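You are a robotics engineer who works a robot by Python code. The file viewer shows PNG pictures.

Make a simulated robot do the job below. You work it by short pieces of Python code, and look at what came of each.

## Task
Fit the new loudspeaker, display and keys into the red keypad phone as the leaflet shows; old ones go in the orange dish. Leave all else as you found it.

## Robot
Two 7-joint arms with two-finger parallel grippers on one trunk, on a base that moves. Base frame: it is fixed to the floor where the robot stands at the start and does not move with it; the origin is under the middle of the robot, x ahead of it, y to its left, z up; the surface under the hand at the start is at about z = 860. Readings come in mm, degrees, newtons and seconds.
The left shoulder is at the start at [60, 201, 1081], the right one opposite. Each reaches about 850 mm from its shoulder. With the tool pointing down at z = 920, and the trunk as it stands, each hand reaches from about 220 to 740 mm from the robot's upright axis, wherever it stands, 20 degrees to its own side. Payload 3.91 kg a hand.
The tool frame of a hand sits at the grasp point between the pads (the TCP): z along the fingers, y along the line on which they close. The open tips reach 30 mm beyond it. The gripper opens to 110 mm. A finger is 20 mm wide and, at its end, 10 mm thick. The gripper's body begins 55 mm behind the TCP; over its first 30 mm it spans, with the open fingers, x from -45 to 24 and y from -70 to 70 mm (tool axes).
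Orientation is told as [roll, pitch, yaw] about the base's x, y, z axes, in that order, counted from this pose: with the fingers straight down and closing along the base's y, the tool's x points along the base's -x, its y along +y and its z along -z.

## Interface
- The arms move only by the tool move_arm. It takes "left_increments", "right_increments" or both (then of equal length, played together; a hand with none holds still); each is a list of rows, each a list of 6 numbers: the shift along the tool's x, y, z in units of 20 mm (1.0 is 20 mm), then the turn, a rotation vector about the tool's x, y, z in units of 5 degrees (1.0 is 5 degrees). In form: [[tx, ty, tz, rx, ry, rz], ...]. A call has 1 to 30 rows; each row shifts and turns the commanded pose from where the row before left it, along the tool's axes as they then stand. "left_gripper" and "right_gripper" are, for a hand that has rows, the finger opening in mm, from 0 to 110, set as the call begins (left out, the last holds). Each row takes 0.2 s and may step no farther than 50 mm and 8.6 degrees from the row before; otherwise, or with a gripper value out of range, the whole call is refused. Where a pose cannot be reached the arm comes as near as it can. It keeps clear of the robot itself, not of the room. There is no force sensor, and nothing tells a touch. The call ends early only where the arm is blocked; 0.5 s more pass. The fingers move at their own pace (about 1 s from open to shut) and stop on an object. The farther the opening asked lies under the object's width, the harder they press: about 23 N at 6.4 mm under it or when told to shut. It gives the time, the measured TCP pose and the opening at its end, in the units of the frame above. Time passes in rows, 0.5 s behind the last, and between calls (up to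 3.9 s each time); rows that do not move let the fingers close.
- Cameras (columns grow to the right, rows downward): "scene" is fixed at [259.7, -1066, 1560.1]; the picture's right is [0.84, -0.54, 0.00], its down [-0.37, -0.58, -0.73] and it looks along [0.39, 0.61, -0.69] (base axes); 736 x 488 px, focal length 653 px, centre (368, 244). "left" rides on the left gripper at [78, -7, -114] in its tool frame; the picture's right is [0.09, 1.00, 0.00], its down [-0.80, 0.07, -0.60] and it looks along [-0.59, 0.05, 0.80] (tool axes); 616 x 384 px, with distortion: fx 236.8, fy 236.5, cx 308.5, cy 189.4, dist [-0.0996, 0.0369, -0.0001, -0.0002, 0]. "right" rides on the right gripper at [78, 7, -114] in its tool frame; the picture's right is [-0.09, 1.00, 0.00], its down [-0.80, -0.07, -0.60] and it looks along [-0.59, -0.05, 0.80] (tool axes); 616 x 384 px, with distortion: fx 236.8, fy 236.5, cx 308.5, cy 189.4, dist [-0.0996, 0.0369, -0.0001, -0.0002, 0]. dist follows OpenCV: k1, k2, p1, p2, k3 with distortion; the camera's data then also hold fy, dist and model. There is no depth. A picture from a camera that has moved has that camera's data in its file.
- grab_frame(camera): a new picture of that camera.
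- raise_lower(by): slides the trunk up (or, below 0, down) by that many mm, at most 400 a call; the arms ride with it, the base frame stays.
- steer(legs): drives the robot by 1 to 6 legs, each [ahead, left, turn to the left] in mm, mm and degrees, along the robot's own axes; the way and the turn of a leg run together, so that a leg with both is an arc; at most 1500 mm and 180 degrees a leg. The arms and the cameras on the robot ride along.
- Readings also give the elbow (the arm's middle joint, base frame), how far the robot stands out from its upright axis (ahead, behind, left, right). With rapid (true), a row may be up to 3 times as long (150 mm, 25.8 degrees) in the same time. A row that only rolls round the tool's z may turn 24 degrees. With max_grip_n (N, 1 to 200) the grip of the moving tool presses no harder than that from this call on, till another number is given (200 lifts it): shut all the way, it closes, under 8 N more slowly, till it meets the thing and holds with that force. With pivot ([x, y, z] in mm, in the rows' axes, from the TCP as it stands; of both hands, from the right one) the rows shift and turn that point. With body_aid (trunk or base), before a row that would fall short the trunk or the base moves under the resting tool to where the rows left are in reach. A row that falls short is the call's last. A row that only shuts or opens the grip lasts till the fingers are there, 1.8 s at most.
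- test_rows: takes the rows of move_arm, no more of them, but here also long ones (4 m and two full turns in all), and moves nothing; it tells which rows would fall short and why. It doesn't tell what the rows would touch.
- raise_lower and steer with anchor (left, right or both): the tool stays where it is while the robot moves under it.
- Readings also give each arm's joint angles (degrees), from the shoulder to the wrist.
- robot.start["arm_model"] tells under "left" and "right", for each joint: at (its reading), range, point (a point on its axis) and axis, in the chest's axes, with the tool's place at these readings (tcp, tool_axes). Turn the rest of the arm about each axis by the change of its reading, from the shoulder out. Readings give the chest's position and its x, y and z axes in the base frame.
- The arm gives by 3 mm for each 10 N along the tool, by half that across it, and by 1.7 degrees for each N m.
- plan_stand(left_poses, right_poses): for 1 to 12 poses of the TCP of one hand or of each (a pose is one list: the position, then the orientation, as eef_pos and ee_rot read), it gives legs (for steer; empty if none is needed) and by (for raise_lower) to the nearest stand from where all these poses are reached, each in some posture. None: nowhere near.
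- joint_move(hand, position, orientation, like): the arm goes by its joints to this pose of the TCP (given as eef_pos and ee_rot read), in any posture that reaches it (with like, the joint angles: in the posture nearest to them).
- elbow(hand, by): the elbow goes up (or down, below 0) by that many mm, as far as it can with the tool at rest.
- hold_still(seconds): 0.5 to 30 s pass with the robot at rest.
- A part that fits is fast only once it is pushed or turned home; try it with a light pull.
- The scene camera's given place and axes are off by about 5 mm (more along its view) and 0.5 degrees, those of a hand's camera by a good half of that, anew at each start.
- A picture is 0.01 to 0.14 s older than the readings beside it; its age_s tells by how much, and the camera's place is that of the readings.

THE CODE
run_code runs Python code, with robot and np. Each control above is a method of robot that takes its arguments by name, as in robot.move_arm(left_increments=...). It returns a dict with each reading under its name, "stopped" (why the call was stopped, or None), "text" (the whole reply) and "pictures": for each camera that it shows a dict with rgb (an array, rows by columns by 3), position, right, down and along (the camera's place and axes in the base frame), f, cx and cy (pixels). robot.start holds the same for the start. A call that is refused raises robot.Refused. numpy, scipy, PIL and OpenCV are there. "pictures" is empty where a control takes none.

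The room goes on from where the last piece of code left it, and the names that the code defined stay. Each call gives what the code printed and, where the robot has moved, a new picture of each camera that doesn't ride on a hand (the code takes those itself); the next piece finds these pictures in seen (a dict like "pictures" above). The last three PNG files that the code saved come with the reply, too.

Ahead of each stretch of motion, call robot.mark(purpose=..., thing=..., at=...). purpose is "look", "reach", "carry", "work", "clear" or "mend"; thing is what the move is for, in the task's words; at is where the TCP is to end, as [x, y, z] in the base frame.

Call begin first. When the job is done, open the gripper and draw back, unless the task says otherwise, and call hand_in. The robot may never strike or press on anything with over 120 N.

Request:
begin()

```text
The code runs in /workdir/runs/start0.
time_s: 0.0
left_eef_pos: [444.1, 32.4, 1097.3]
left_ee_rot: [0.1, 0.2, 0.0]
left_gripper_width: 109.9
left_joint angles: [-35.3, 30.3, -5.6, 86.6, -15.0, 74.1, 35.8]
left_elbow: [197.4, 208.9, 1390.0]
right_eef_pos: [362.0, -342.7, 1027.0]
right_ee_rot: [0.1, 0.0, 0.0]
right_gripper_width: 109.8
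right_joint angles: [7.4, 6.0, -7.9, 111.8, -21.8, 58.7, -4.4]
right_elbow: [95.8, -321.9, 1392.8]
trunk travel left (down, up): [-525.0, 65.0]
robot x, y, heading: [2.1, 1.5, 0.0]
stands out: [497.0, 287.0, 297.0, 412.0]
chest position: [1.6, -1.4, 1080.6]
chest axes: [[1.0, 0.0, -0.0015], [0.0, 1.0, 0.0007], [0.0015, -0.0007, 1.0]]
at 0 s; pictures: scene
```

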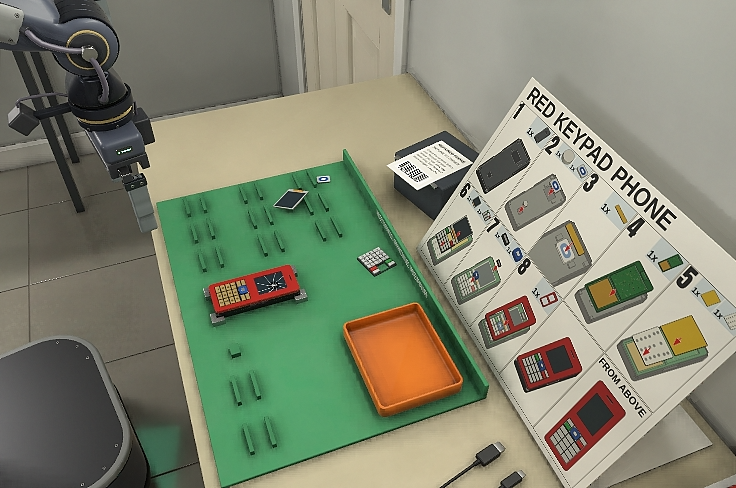

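```python
from PIL import Image
import cv2, json
print(robot.start.keys())
for k,v in robot.start.items():
    if k not in ('pictures','text'): print(k, v)
def save(p,name,scale=1):
    im=Image.fromarray(p['rgb'])
    if scale!=1: im=im.resize((int(im.width*scale),int(im.height*scale)),Image.LANCZOS)
    im.save(name)
P={}
for c in ['scene','left','right']:
    r=robot.grab_frame(camera=c)
    P[c]=r['pictures'][c]
    print(c,{k:v for k,v in P[c].items() if k!='rgb'})
    save(P[c],c+'0.png',2)
```

```text
dict_keys(['stopped', 'text', 'time_s', 'left_eef_pos', 'left_ee_rot', 'left_gripper_width', 'left_joint angles', 'left_elbow', 'right_eef_pos', 'right_ee_rot', 'right_gripper_width', 'right_joint angles', 'right_elbow', 'trunk travel left (down, up)', 'robot x, y, heading', 'stands out', 'chest position', 'chest axes', 'pictures', 'arm_model'])
stopped None
time_s 0.0
left_eef_pos [444.1, 32.4, 1097.3]
left_ee_rot [0.1, 0.2, 0.0]
left_gripper_width 109.9
left_joint angles [-35.3, 30.3, -5.6, 86.6, -15.0, 74.1, 35.8]
left_elbow [197.4, 208.9, 1390.0]
right_eef_pos [362.0, -342.7, 1027.0]
right_ee_rot [0.1, 0.0, 0.0]
right_gripper_width 109.8
right_joint angles [7.4, 6.0, -7.9, 111.8, -21.8, 58.7, -4.4]
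right_elbow [95.8, -321.9, 1392.8]
trunk travel left (down, up) [-525.0, 65.0]
robot x, y, heading [2.1, 1.5, 0.0]
stands out [497.0, 287.0, 297.0, 412.0]
chest position [1.6, -1.4, 1080.6]
chest axes [[1.0, 0.0, -0.0015], [0.0, 1.0, 0.0007], [0.0015, -0.0007, 1.0]]
arm_model {'left': {'at': [-35.33, 30.32, -5.58, 86.59, -15.02, 74.06, 35.77], 'range': [[-129.0, 129.0], [-84.0, 118.0], [-147.0, 147.0], [2.0, 152.0], [-164.0, 164.0], [-115.0, 115.0], [-172.0, 172.0]], 'point': [[58.6, 146.9, -151.0], [58.4, 202.2, 0.2], [100.0, 204.5, 92.6], [197.1, 209.8, 308.3], [275.0, 153.6, 281.1], [440.7, 34.3, 223.3], [440.8, 34.3, 153.3]], 'axis': [[-0.0014, 0.3436, 0.9391], [0.5787, 0.7662, -0.2794], [-0.4105, -0.0225, -0.9116], [0.5074, 0.825, -0.2488], [-0.7807, 0.5624, 0.2724], [0.5846, 0.8113, 0.0006], [-0.0021, 0.0009, 1.0]], 'slides': [False, False, False, False, False, False, False], 'tcp': [441.1, 34.1, 18.3], 'tool_axes': [[-1.0, 0.0, -0.0021], [0.0, 1.0, -0.0008], [0.0021, -0.0009, -1.0]]}, 'right': {'at': [7.41, 6.02, -7.93, 111.76, -21.76, 58.69, -4.44], 'range': [[-129.0, 129.0], [-84.0, 118.0], [-147.0, 147.0], [2.0, 152.0], [-164.0, 164.0], [-115.0, 115.0], [-172.0, 172.0]], 'point': [[58.6, -145.6, -150.8], [58.3, -200.6, 0.5], [68.7, -236.4, 94.8], [93.0, -320.0, 314.8], [178.2, -326.6, 263.1], [359.1, -340.7, 153.2], [359.3, -340.7, 83.2]], 'axis': [[0.0014, 0.3422, -0.9396], [0.1285, 0.9318, 0.3396], [0.1026, -0.3531, 0.93], [0.2634, 0.9112, 0.3169], [0.8529, -0.0664, -0.5179], [0.0774, 0.997, -0.0003], [0.0021, -0.0005, -1.0]], 'slides': [False, False, False, False, False, False, False], 'tcp': [359.5, -340.8, -51.8], 'tool_axes': [[-1.0, 0.0, -0.0021], [0.0, 1.0, -0.0005], [0.0021, -0.0005, -1.0]]}}
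scene {'position': array([  259.7, -1066. ,  1560.1]), 'right': array([ 0.8405, -0.5418,  0.    ]), 'down': array([-0.372 , -0.577 , -0.7271]), 'along': array([ 0.394 ,  0.6111, -0.6865]), 'f': 653.0, 'cx': 368.0, 'cy': 244.0, 'age_s': 0.093}
left {'position': array([ 365.2,   26.3, 1212. ]), 'right': array([-0.0886,  0.996 ,  0.003 ]), 'down': array([0.8012, 0.0694, 0.5943]), 'along': array([ 0.5917,  0.055 , -0.8043]), 'f': 236.8, 'cx': 308.5, 'cy': 189.4, 'fy': 236.5, 'dist': array([-0.0996,  0.0369, -0.0001, -0.0002,  0.    ]), 'model': 'radial', 'age_s': 0.044}
right {'position': array([ 285.2, -334.8, 1141.9]), 'right': array([8.790e-02, 9.961e-01, 2.000e-04]), 'down': array([ 0.8017, -0.0709,  0.5935]), 'along': array([ 0.5912, -0.0519, -0.8048]), 'f': 236.8, 'cx': 308.5, 'cy': 189.4, 'fy': 236.5, 'dist': array([-0.0996,  0.0369, -0.0001, -0.0002,  0.    ]), 'model': 'radial', 'age_s': 0.028}
at 0 s; pictures: scene0.png, left0.png, right0.png
```

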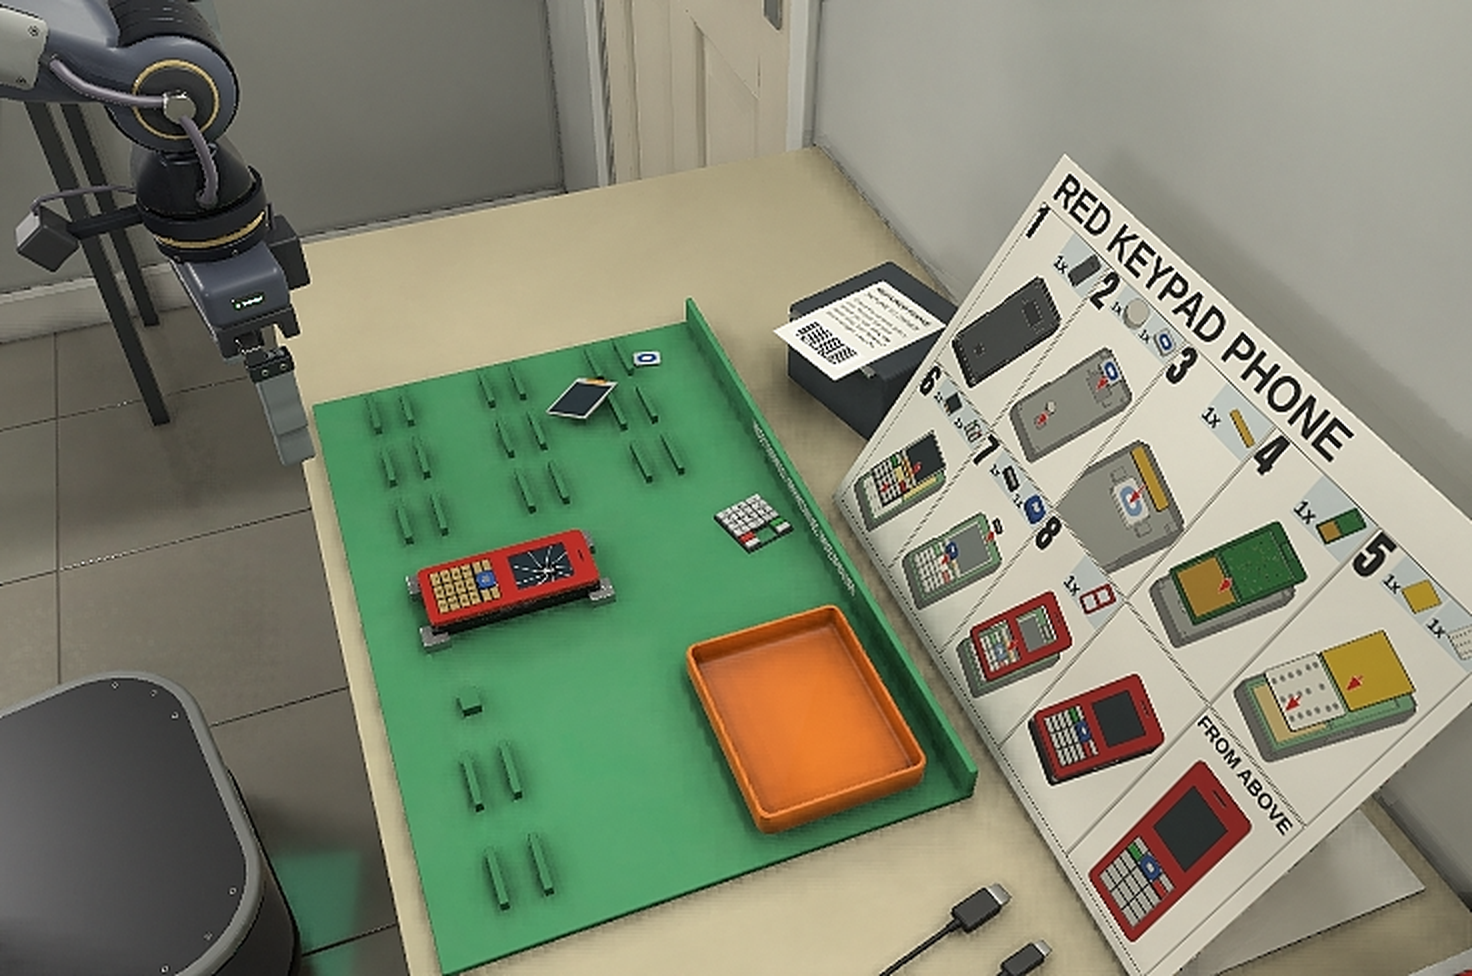

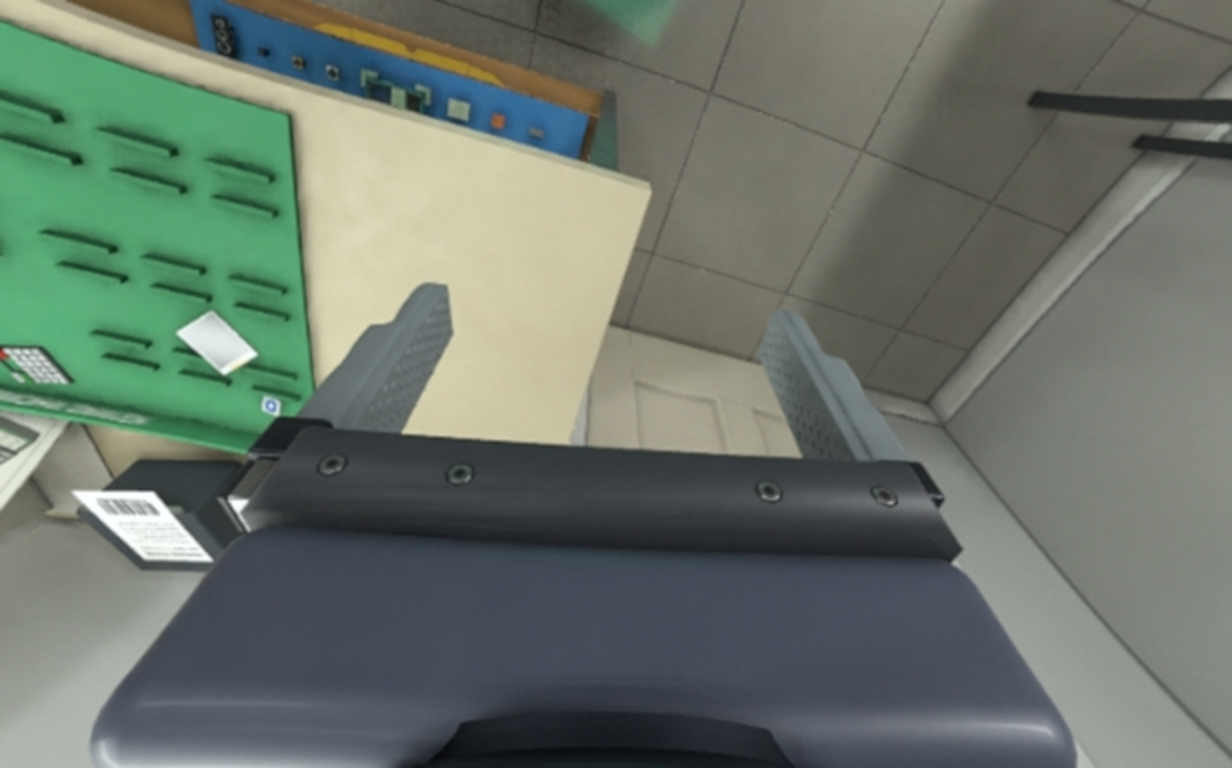

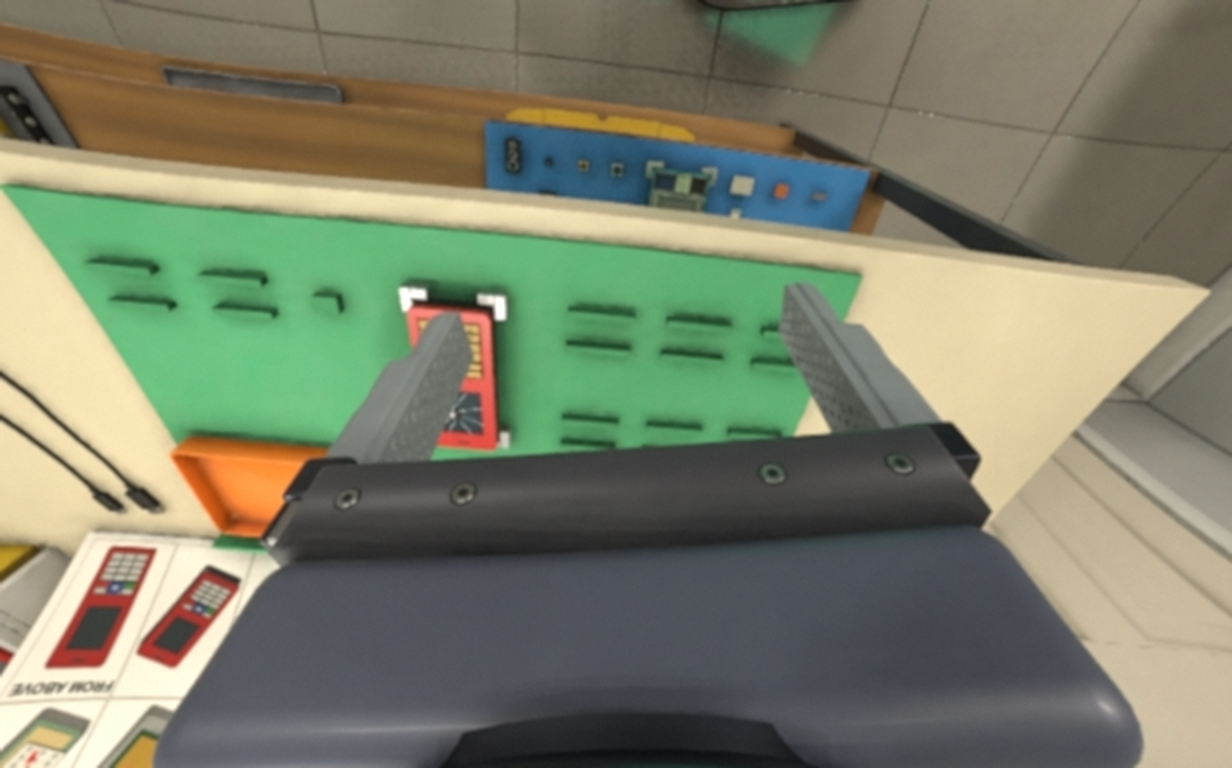

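```python
def avg(c,n=8):
    fr=[robot.grab_frame(camera=c)['pictures'][c] for i in range(n)]
    p=dict(fr[-1]); p['rgb']=np.clip(np.mean([f['rgb'].astype(float) for f in fr],0)+.5,0,255).astype(np.uint8)
    return p
S0=avg('scene',12)
def crop(p,box,name,s=4):
    im=Image.fromarray(p['rgb'] if isinstance(p,dict) else p).crop(box)
    im=im.resize((im.width*s,im.height*s),Image.BICUBIC); im.save(name)
crop(S0,(410,70,736,300),'a.png',5)
crop(S0,(410,230,736,488),'b.png',5)
crop(S0,(150,140,430,350),'c.png',5)
print(robot.grab_frame(camera='scene')['text'])
```

```text
taken
at 0 s; pictures: a.png, b.png, c.png
```

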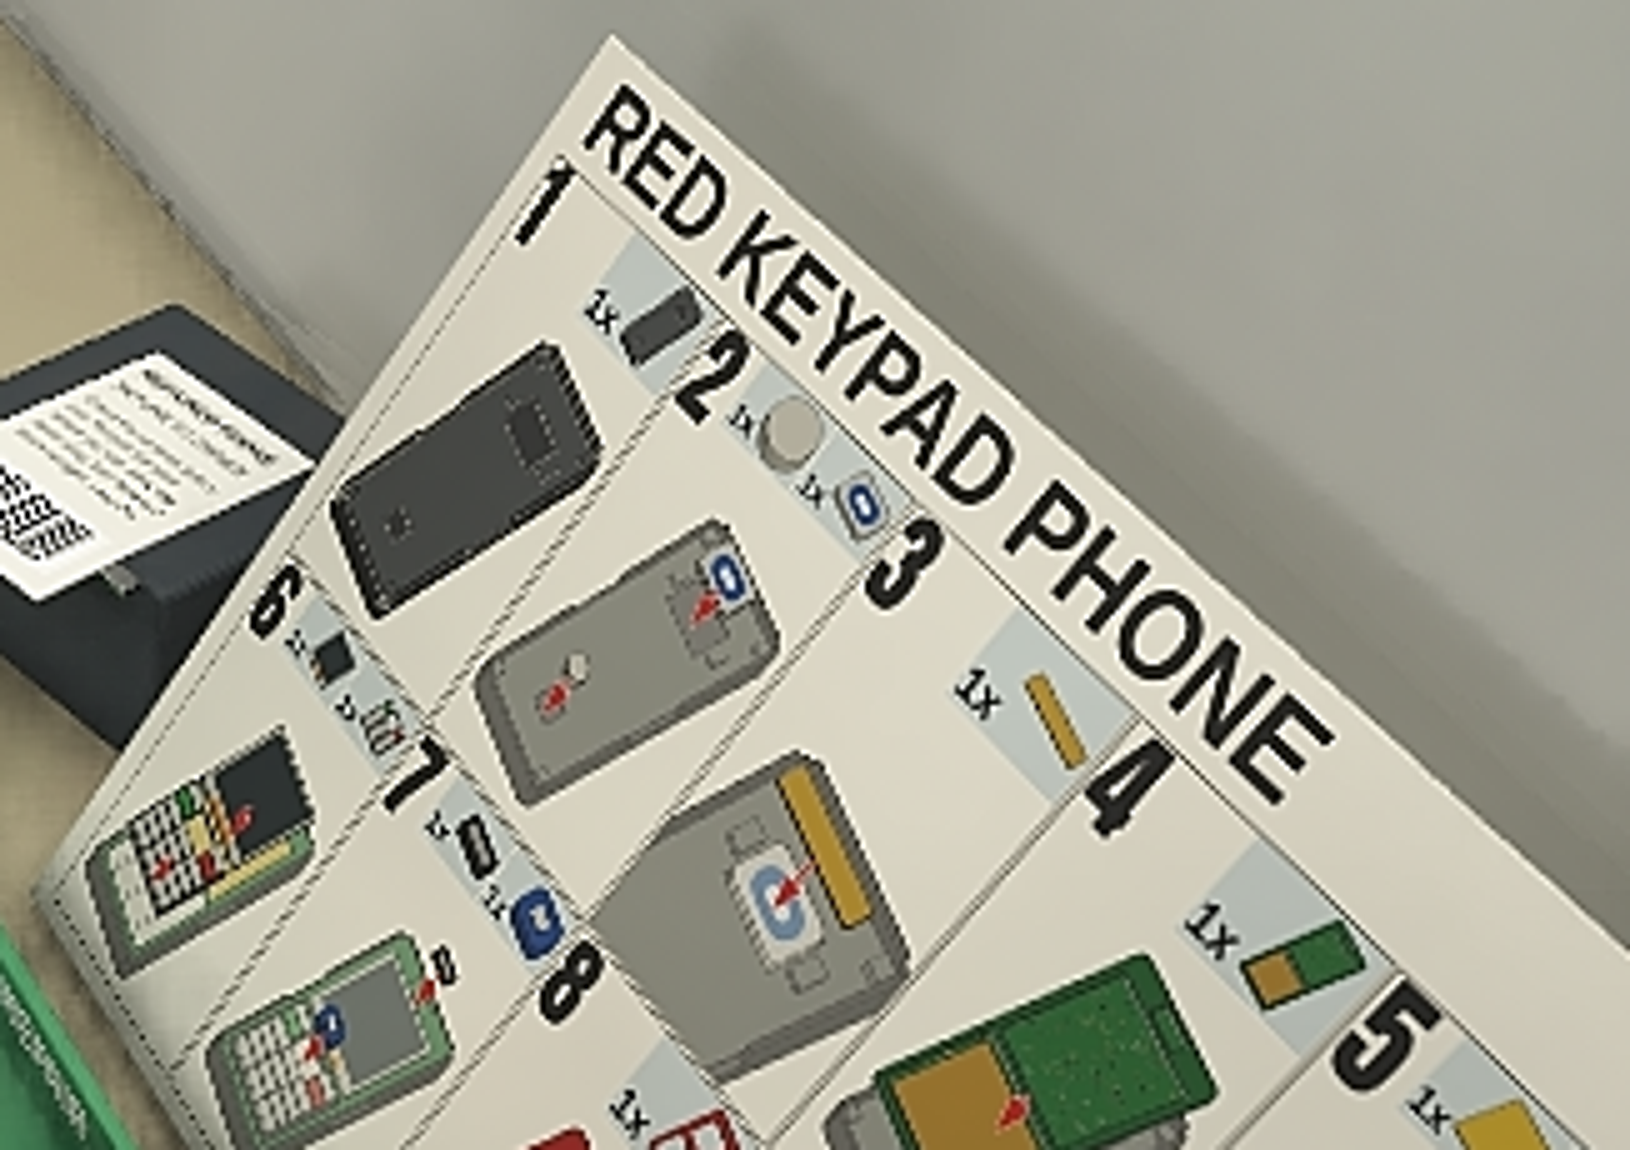

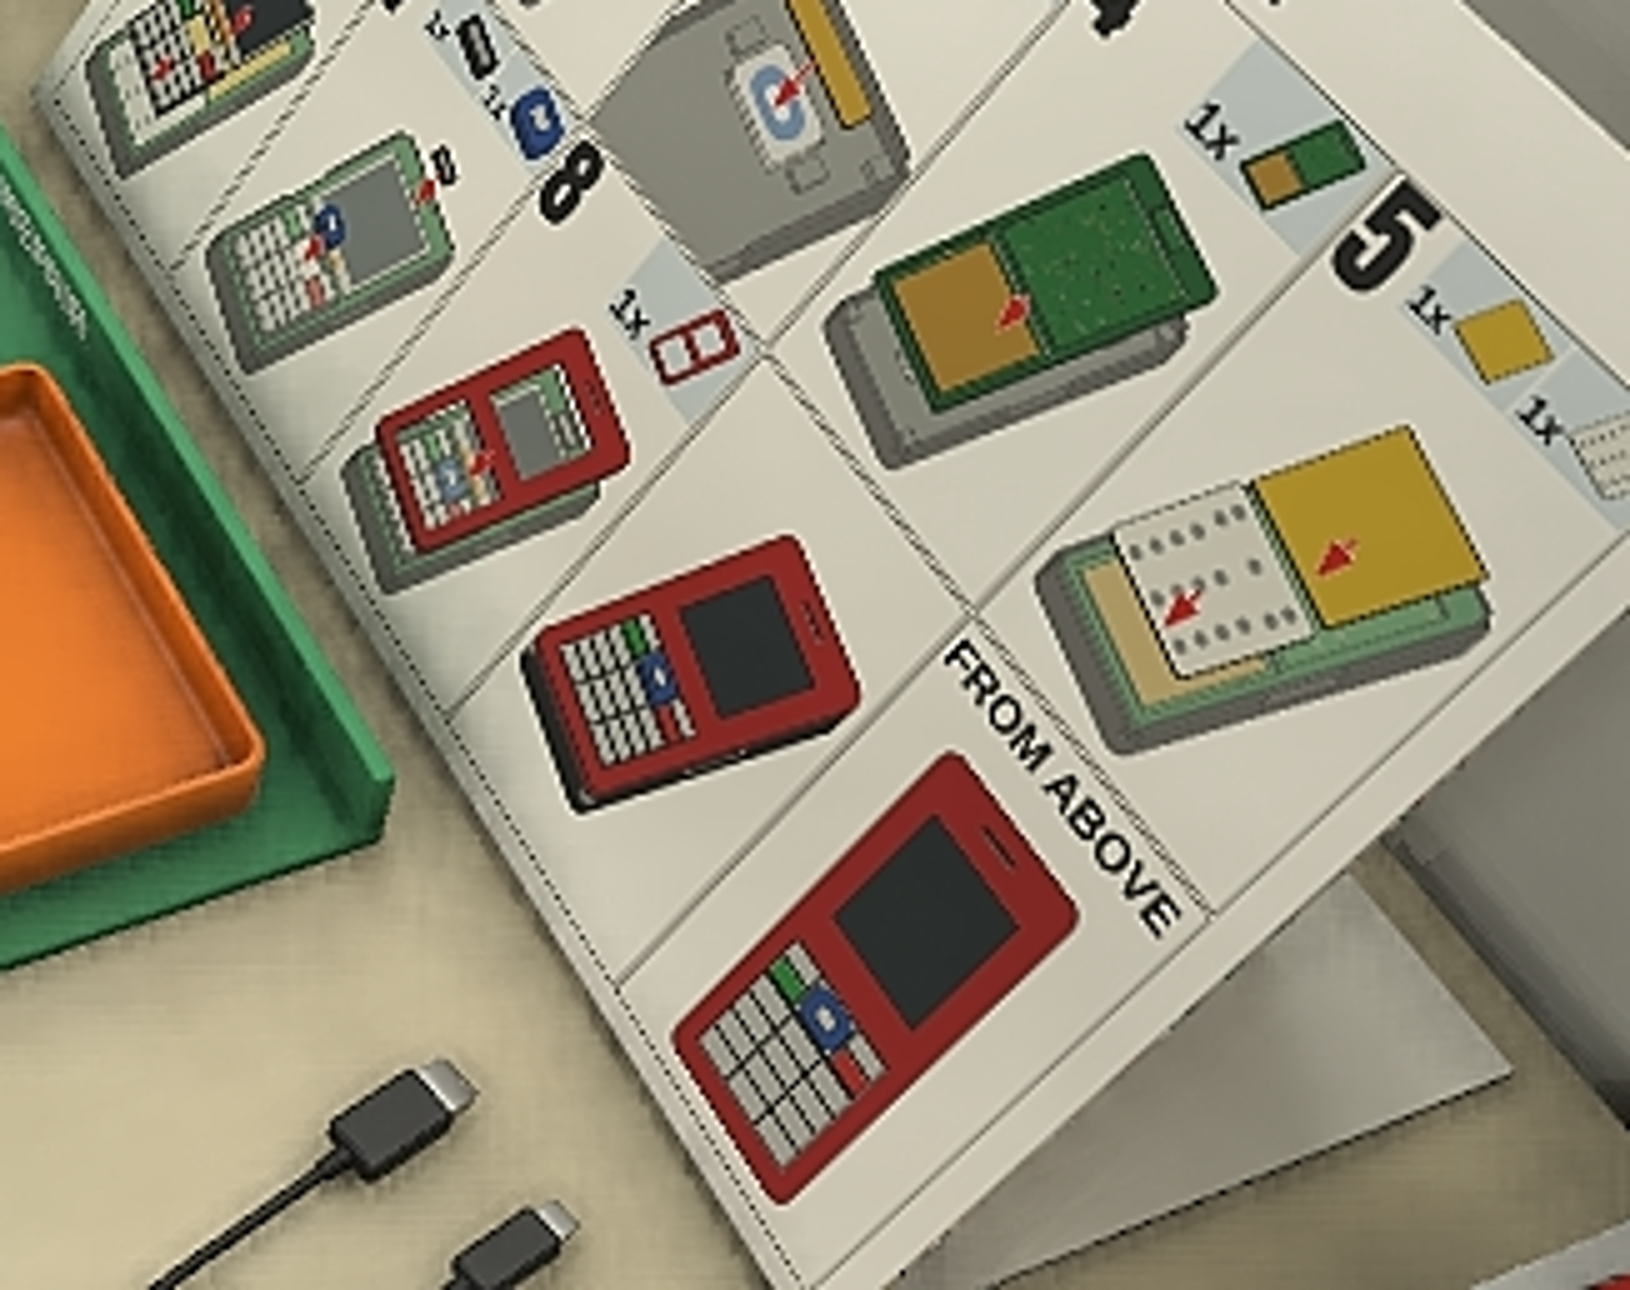

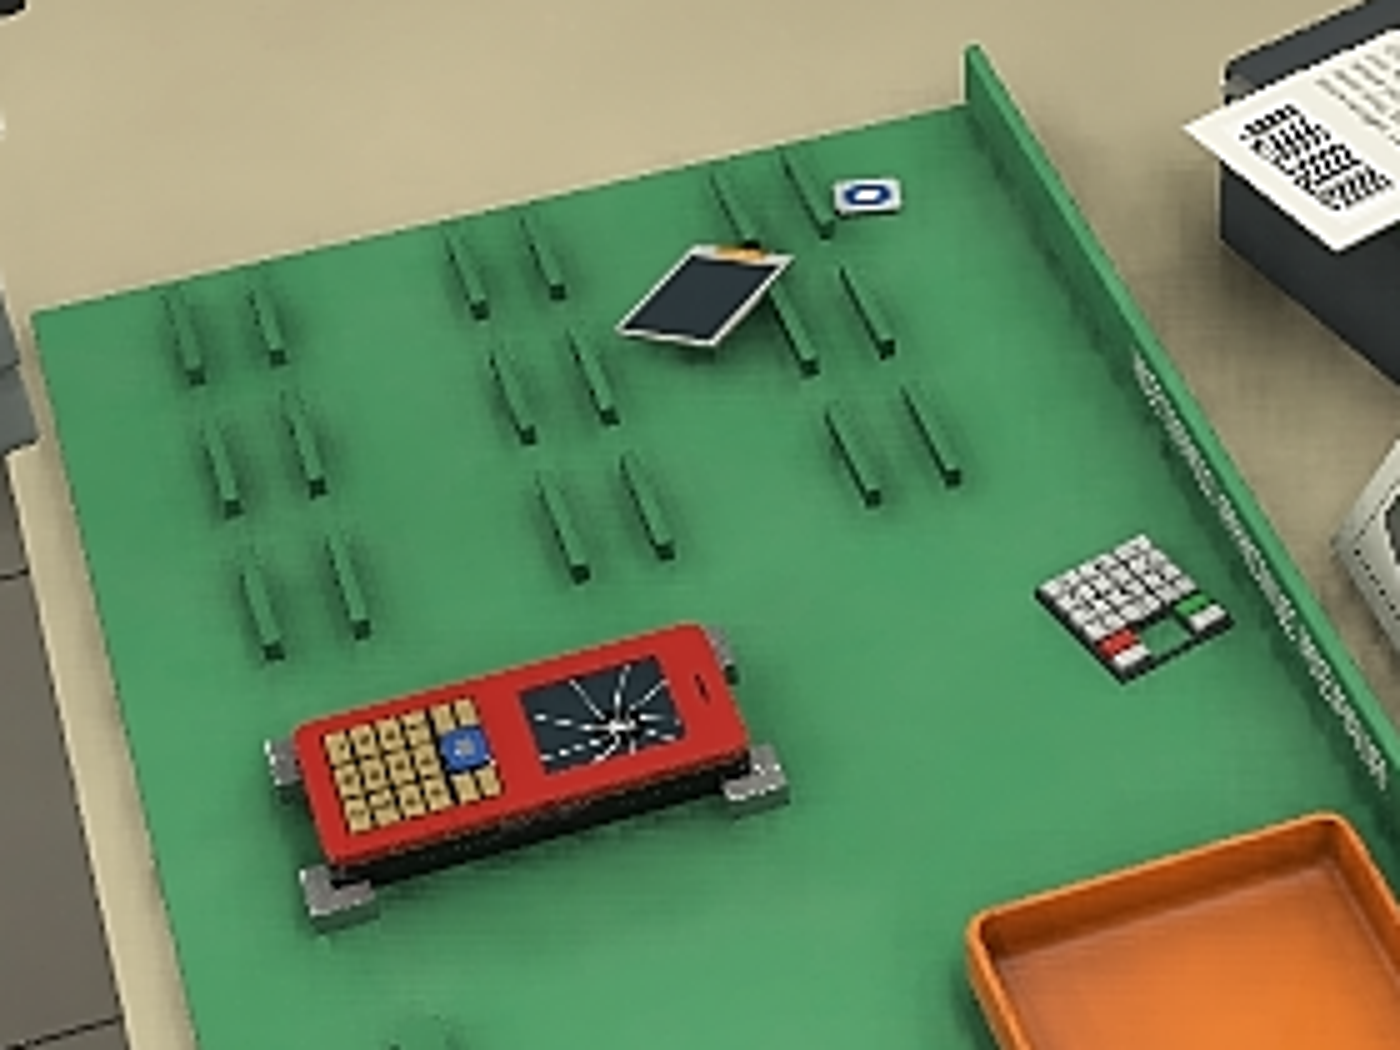

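```python
from scipy.spatial.transform import Rotation as Rot
def camR(p):
    R=np.array([p['right'],p['down'],p['along']],float)
    U,_,Vt=np.linalg.svd(R); return U@Vt
def proj(p,X):
    X=np.asarray(X,float); sh=X.shape[:-1]
    c=(X.reshape(-1,3)-p['position'])@camR(p).T
    x=c[:,0]/c[:,2]; y=c[:,1]/c[:,2]
    if 'dist' in p:
        k1,k2,p1,p2,k3=p['dist']; r2=x*x+y*y; f=1+k1*r2+k2*r2*r2
        x,y=x*f+2*p1*x*y+p2*(r2+2*x*x), y*f+p1*(r2+2*y*y)+2*p2*x*y
    return np.stack([p['f']*x+p['cx'],p.get('fy',p['f'])*y+p['cy']],-1).reshape(sh+(2,))
def ray(p,uv):
    uv=np.asarray(uv,float).reshape(-1,2)
    K=np.array([[p['f'],0,p['cx']],[0,p.get('fy',p['f']),p['cy']],[0,0,1]])
    d=np.asarray(p.get('dist',np.zeros(5)),float)
    n=cv2.undistortPointsIter(uv.reshape(-1,1,2),K,d,None,None,(3,50,1e-9)).reshape(-1,2)
    v=np.c_[n,np.ones(len(n))]@camR(p)
    return v/np.linalg.norm(v,axis=1,keepdims=True)
def onz(p,uv,z):
    v=ray(p,uv); t=(z-p['position'][2])/v[:,2]
    return (p['position']+v*t[:,None]).squeeze()
def tri(ps,uvs):
    A=np.zeros((3,3));b=np.zeros(3);L=[]
    for p,uv in zip(ps,uvs):
        v=ray(p,uv)[0];M=np.eye(3)-np.outer(v,v);A+=M;b+=M@p['position'];L.append((M,p['position']))
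    X=np.linalg.solve(A,b)
    return X,[round(float(np.linalg.norm(M@(X-o))),2) for M,o in L]
from PIL import ImageDraw
def ortho(p,xr,yr,z,s,name=None,grid=None):
    # picture up = +x, picture left = +y
    xs=xr[1]-(np.arange(int((xr[1]-xr[0])*s))+.5)/s; ys=yr[1]-(np.arange(int((yr[1]-yr[0])*s))+.5)/s
    X,Y=np.meshgrid(xs,ys,indexing='ij')
    uv=proj(p,np.stack([X,Y,np.full_like(X,z)],-1)).astype(np.float32)
    im=cv2.remap(p['rgb'],uv[...,0],uv[...,1],cv2.INTER_CUBIC)
    im=Image.fromarray(im)
    if grid:
        d=ImageDraw.Draw(im,'RGBA')
        for x in np.arange(np.ceil(xr[0]/grid)*grid,xr[1],grid):
            r=(xr[1]-x)*s; d.line([(0,r),(im.width,r)],fill=(255,255,255,60)); d.text((2,r),str(int(x)),fill=(255,255,0))
        for y in np.arange(np.ceil(yr[0]/grid)*grid,yr[1],grid):
            c=(yr[1]-y)*s; d.line([(c,0),(c,im.height)],fill=(255,255,255,60)); d.text((c+2,2),str(int(y)),fill=(255,255,0))
    if name: im.save(name)
    return im
R0=avg('right',8);L0=avg('left',8)
# mat corners
print(tri([S0,R0],[(157,203),(861/2,273/2)]), tri([S0,L0],[(157,203),(290/2,114/2)]),tri([R0,L0],[(861/2,273/2),(290/2,114/2)]))
print(tri([S0,R0],[(222,487),(2,93)]))
ortho(S0,(300,760),(-720,-100),862,2.4,'a.png',20)
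ortho(R0,(300,760),(-720,-100),862,2.4,'b.png',20)
ortho(L0,(300,760),(-720,-100),862,2.4,'c.png',20)
```

```text
(array([ 412.18250731, -197.7163591 ,  882.14261677]), [1.84, 1.84]) (array([ 416.99388355, -183.42406348,  872.4968351 ]), [0.89, 0.89]) (array([ 419.2155005 , -189.02013504,  863.60957378]), [0.06, 0.06])
(array([ 313.50125624, -691.11378947,  867.47863535]), [4.85, 4.85])
at 0 s; pictures: a.png, b.png, c.png
```

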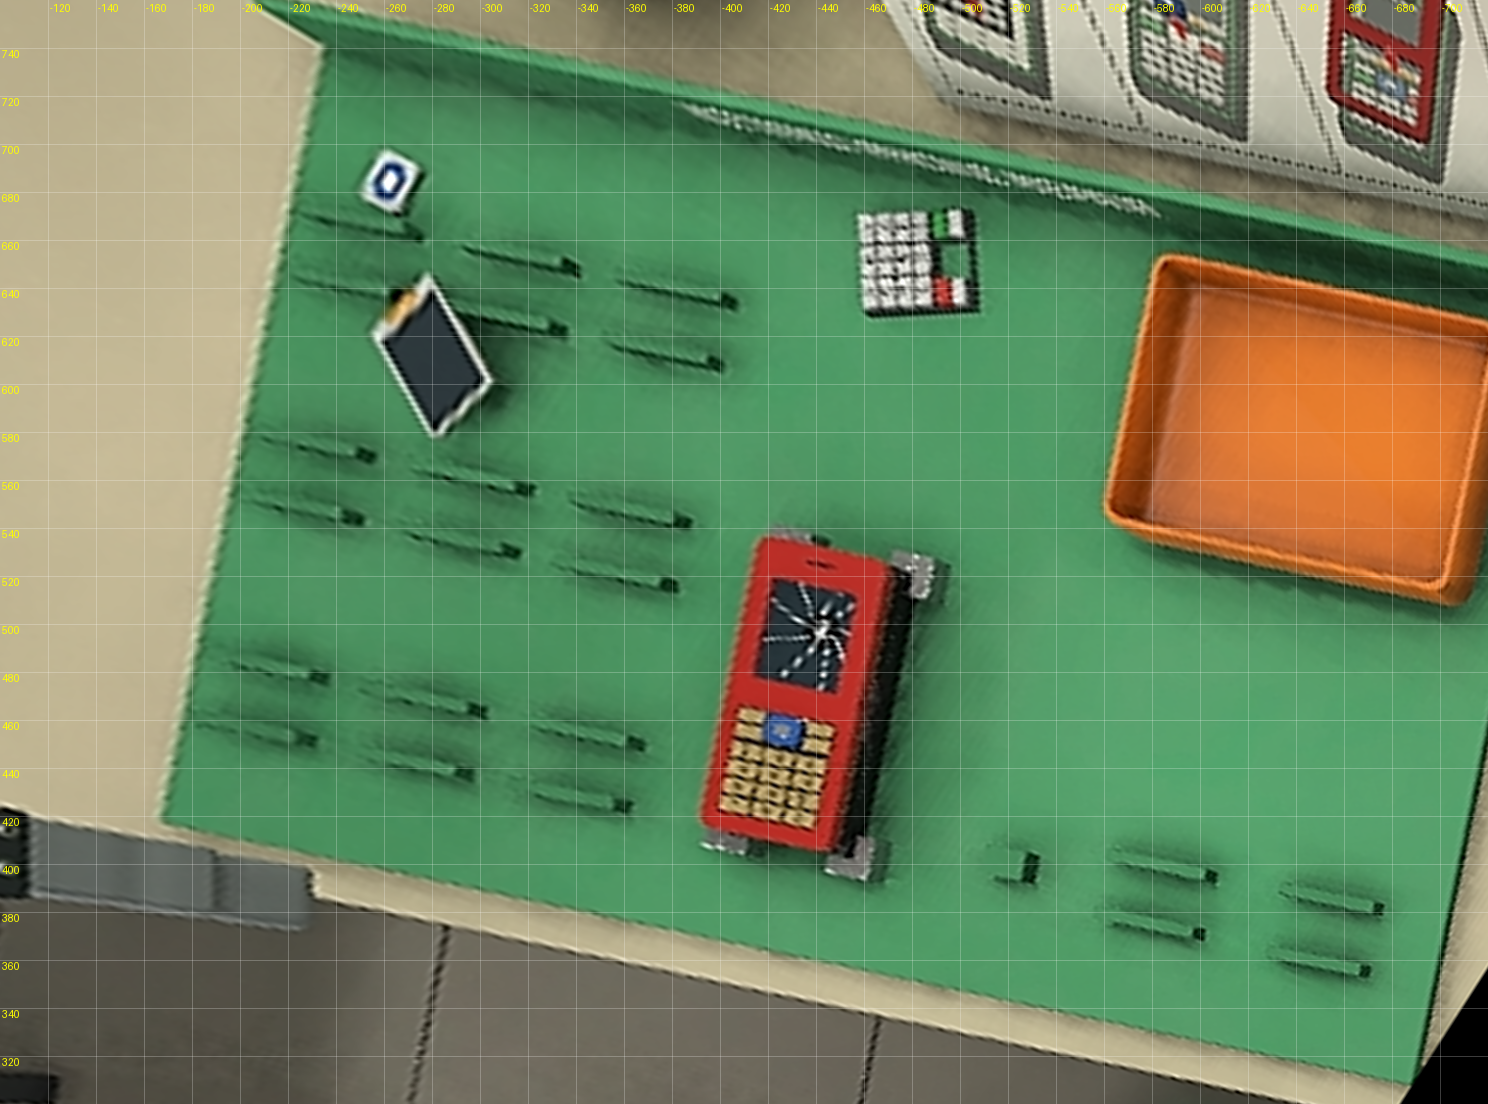

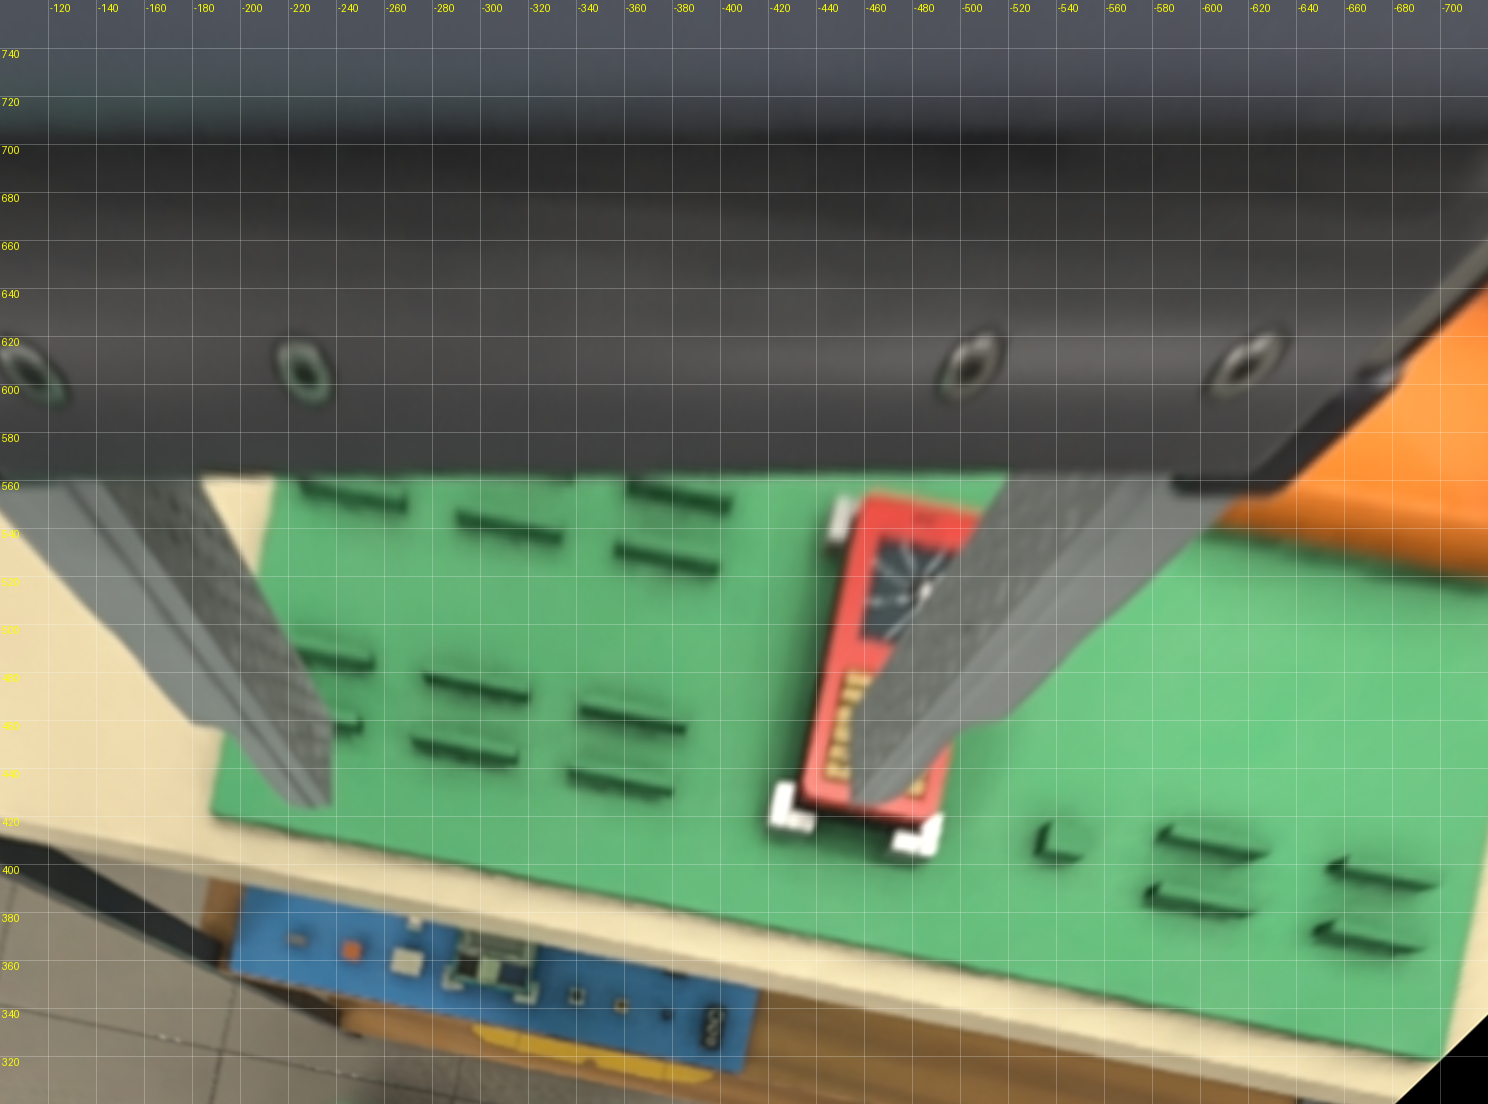

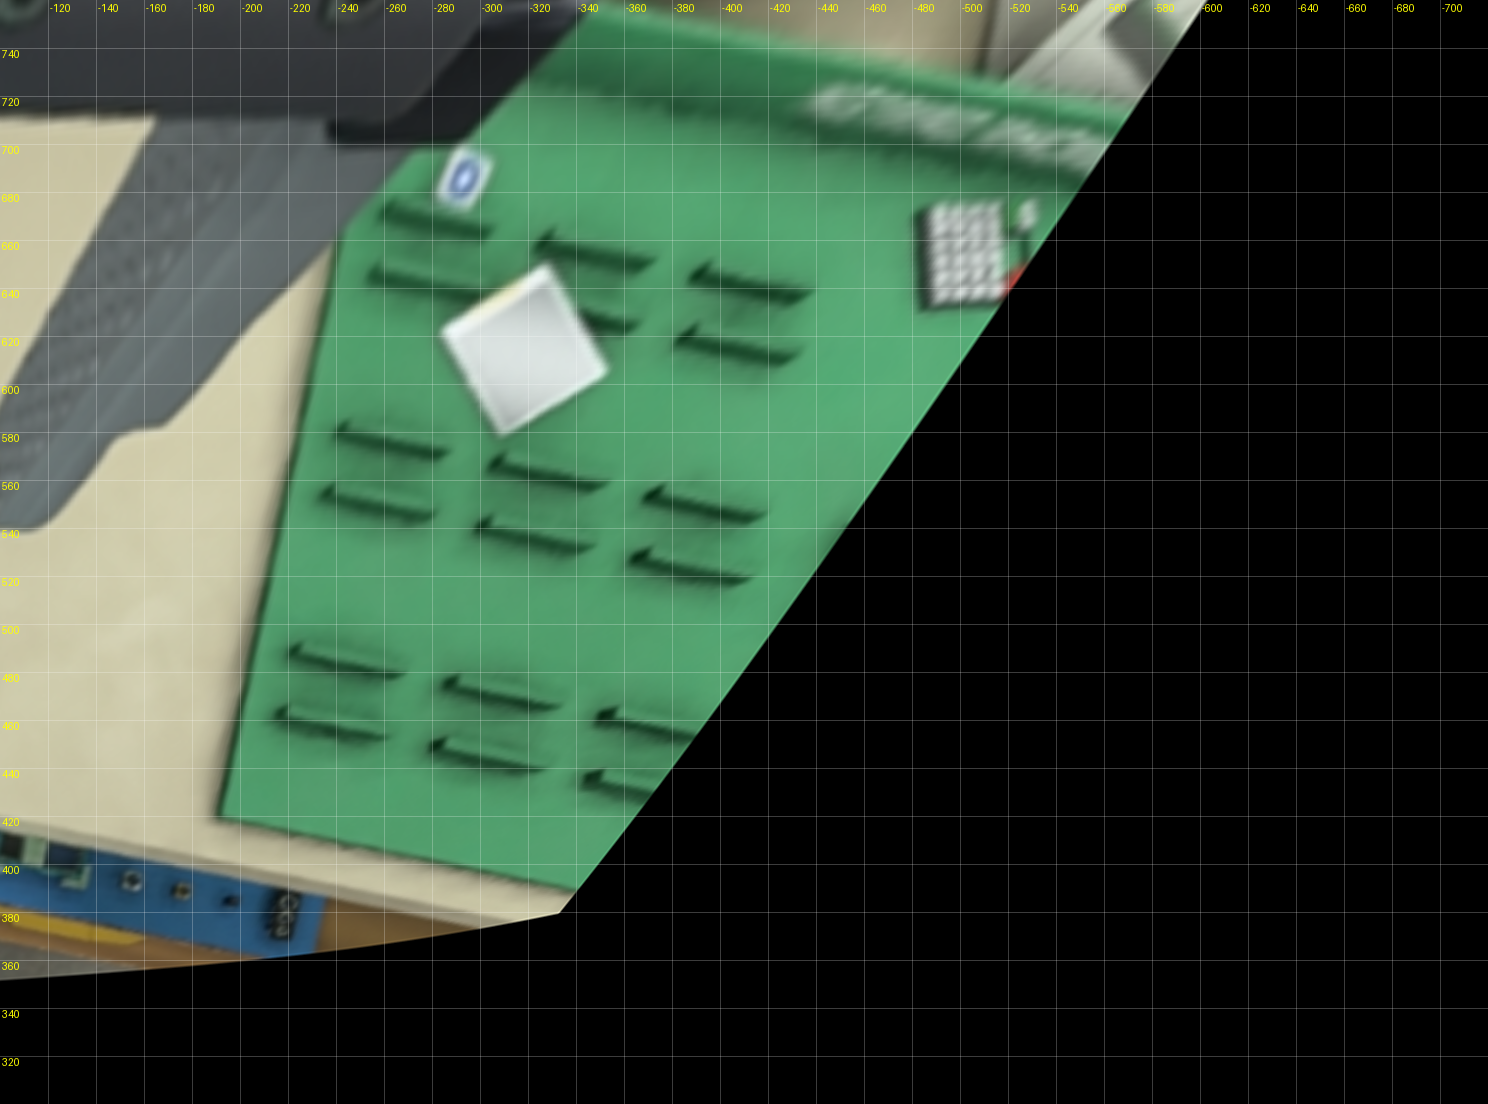

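```python
crop(R0,(200,0,616,200),'a.png',4)
crop(L0,(0,0,400,260),'b.png',4)
crop(S0,(0,280,260,488),'c.png',5)
# shelf things
for nm,r,l in [('blue corner',(869/2,171/2),(588/2,114/2)),('orange',(782/2,190/2),(498/2,121/2)),('black',(514/2,156/2),(224/2,36/2)),('table corner',(1206/2,289/2),(651/2,184/2))]:
    print(nm,tri([R0,L0],[r,l]))
print(robot.plan_stand(right_poses=[[686,-290,895,0,0,-30],[650,-505,895,0,0,-90],[470,-460,905,0,0,-11],[570,-630,930,0,0,-11],[440,-240,900,0,0,-11]])['text'])
```

```text
blue corner (array([452.82610629,  -4.55836743, 476.09980616]), [0.86, 0.86])
orange (array([ 468.36647677, -127.36676827,  490.05004249]), [0.28, 0.28])
black (array([ 394.01003446, -477.68064849,  489.82355726]), [1.32, 1.32])
table corner (array([451.02740518,  59.07011141, 857.73318447]), [1.84, 1.84])
legs: [[75.0, -150.0, 0.0], [0.0, 0.0, 15.0]]
by: 0.0
at 0 s; pictures: scene, a.png, b.png, c.png
```

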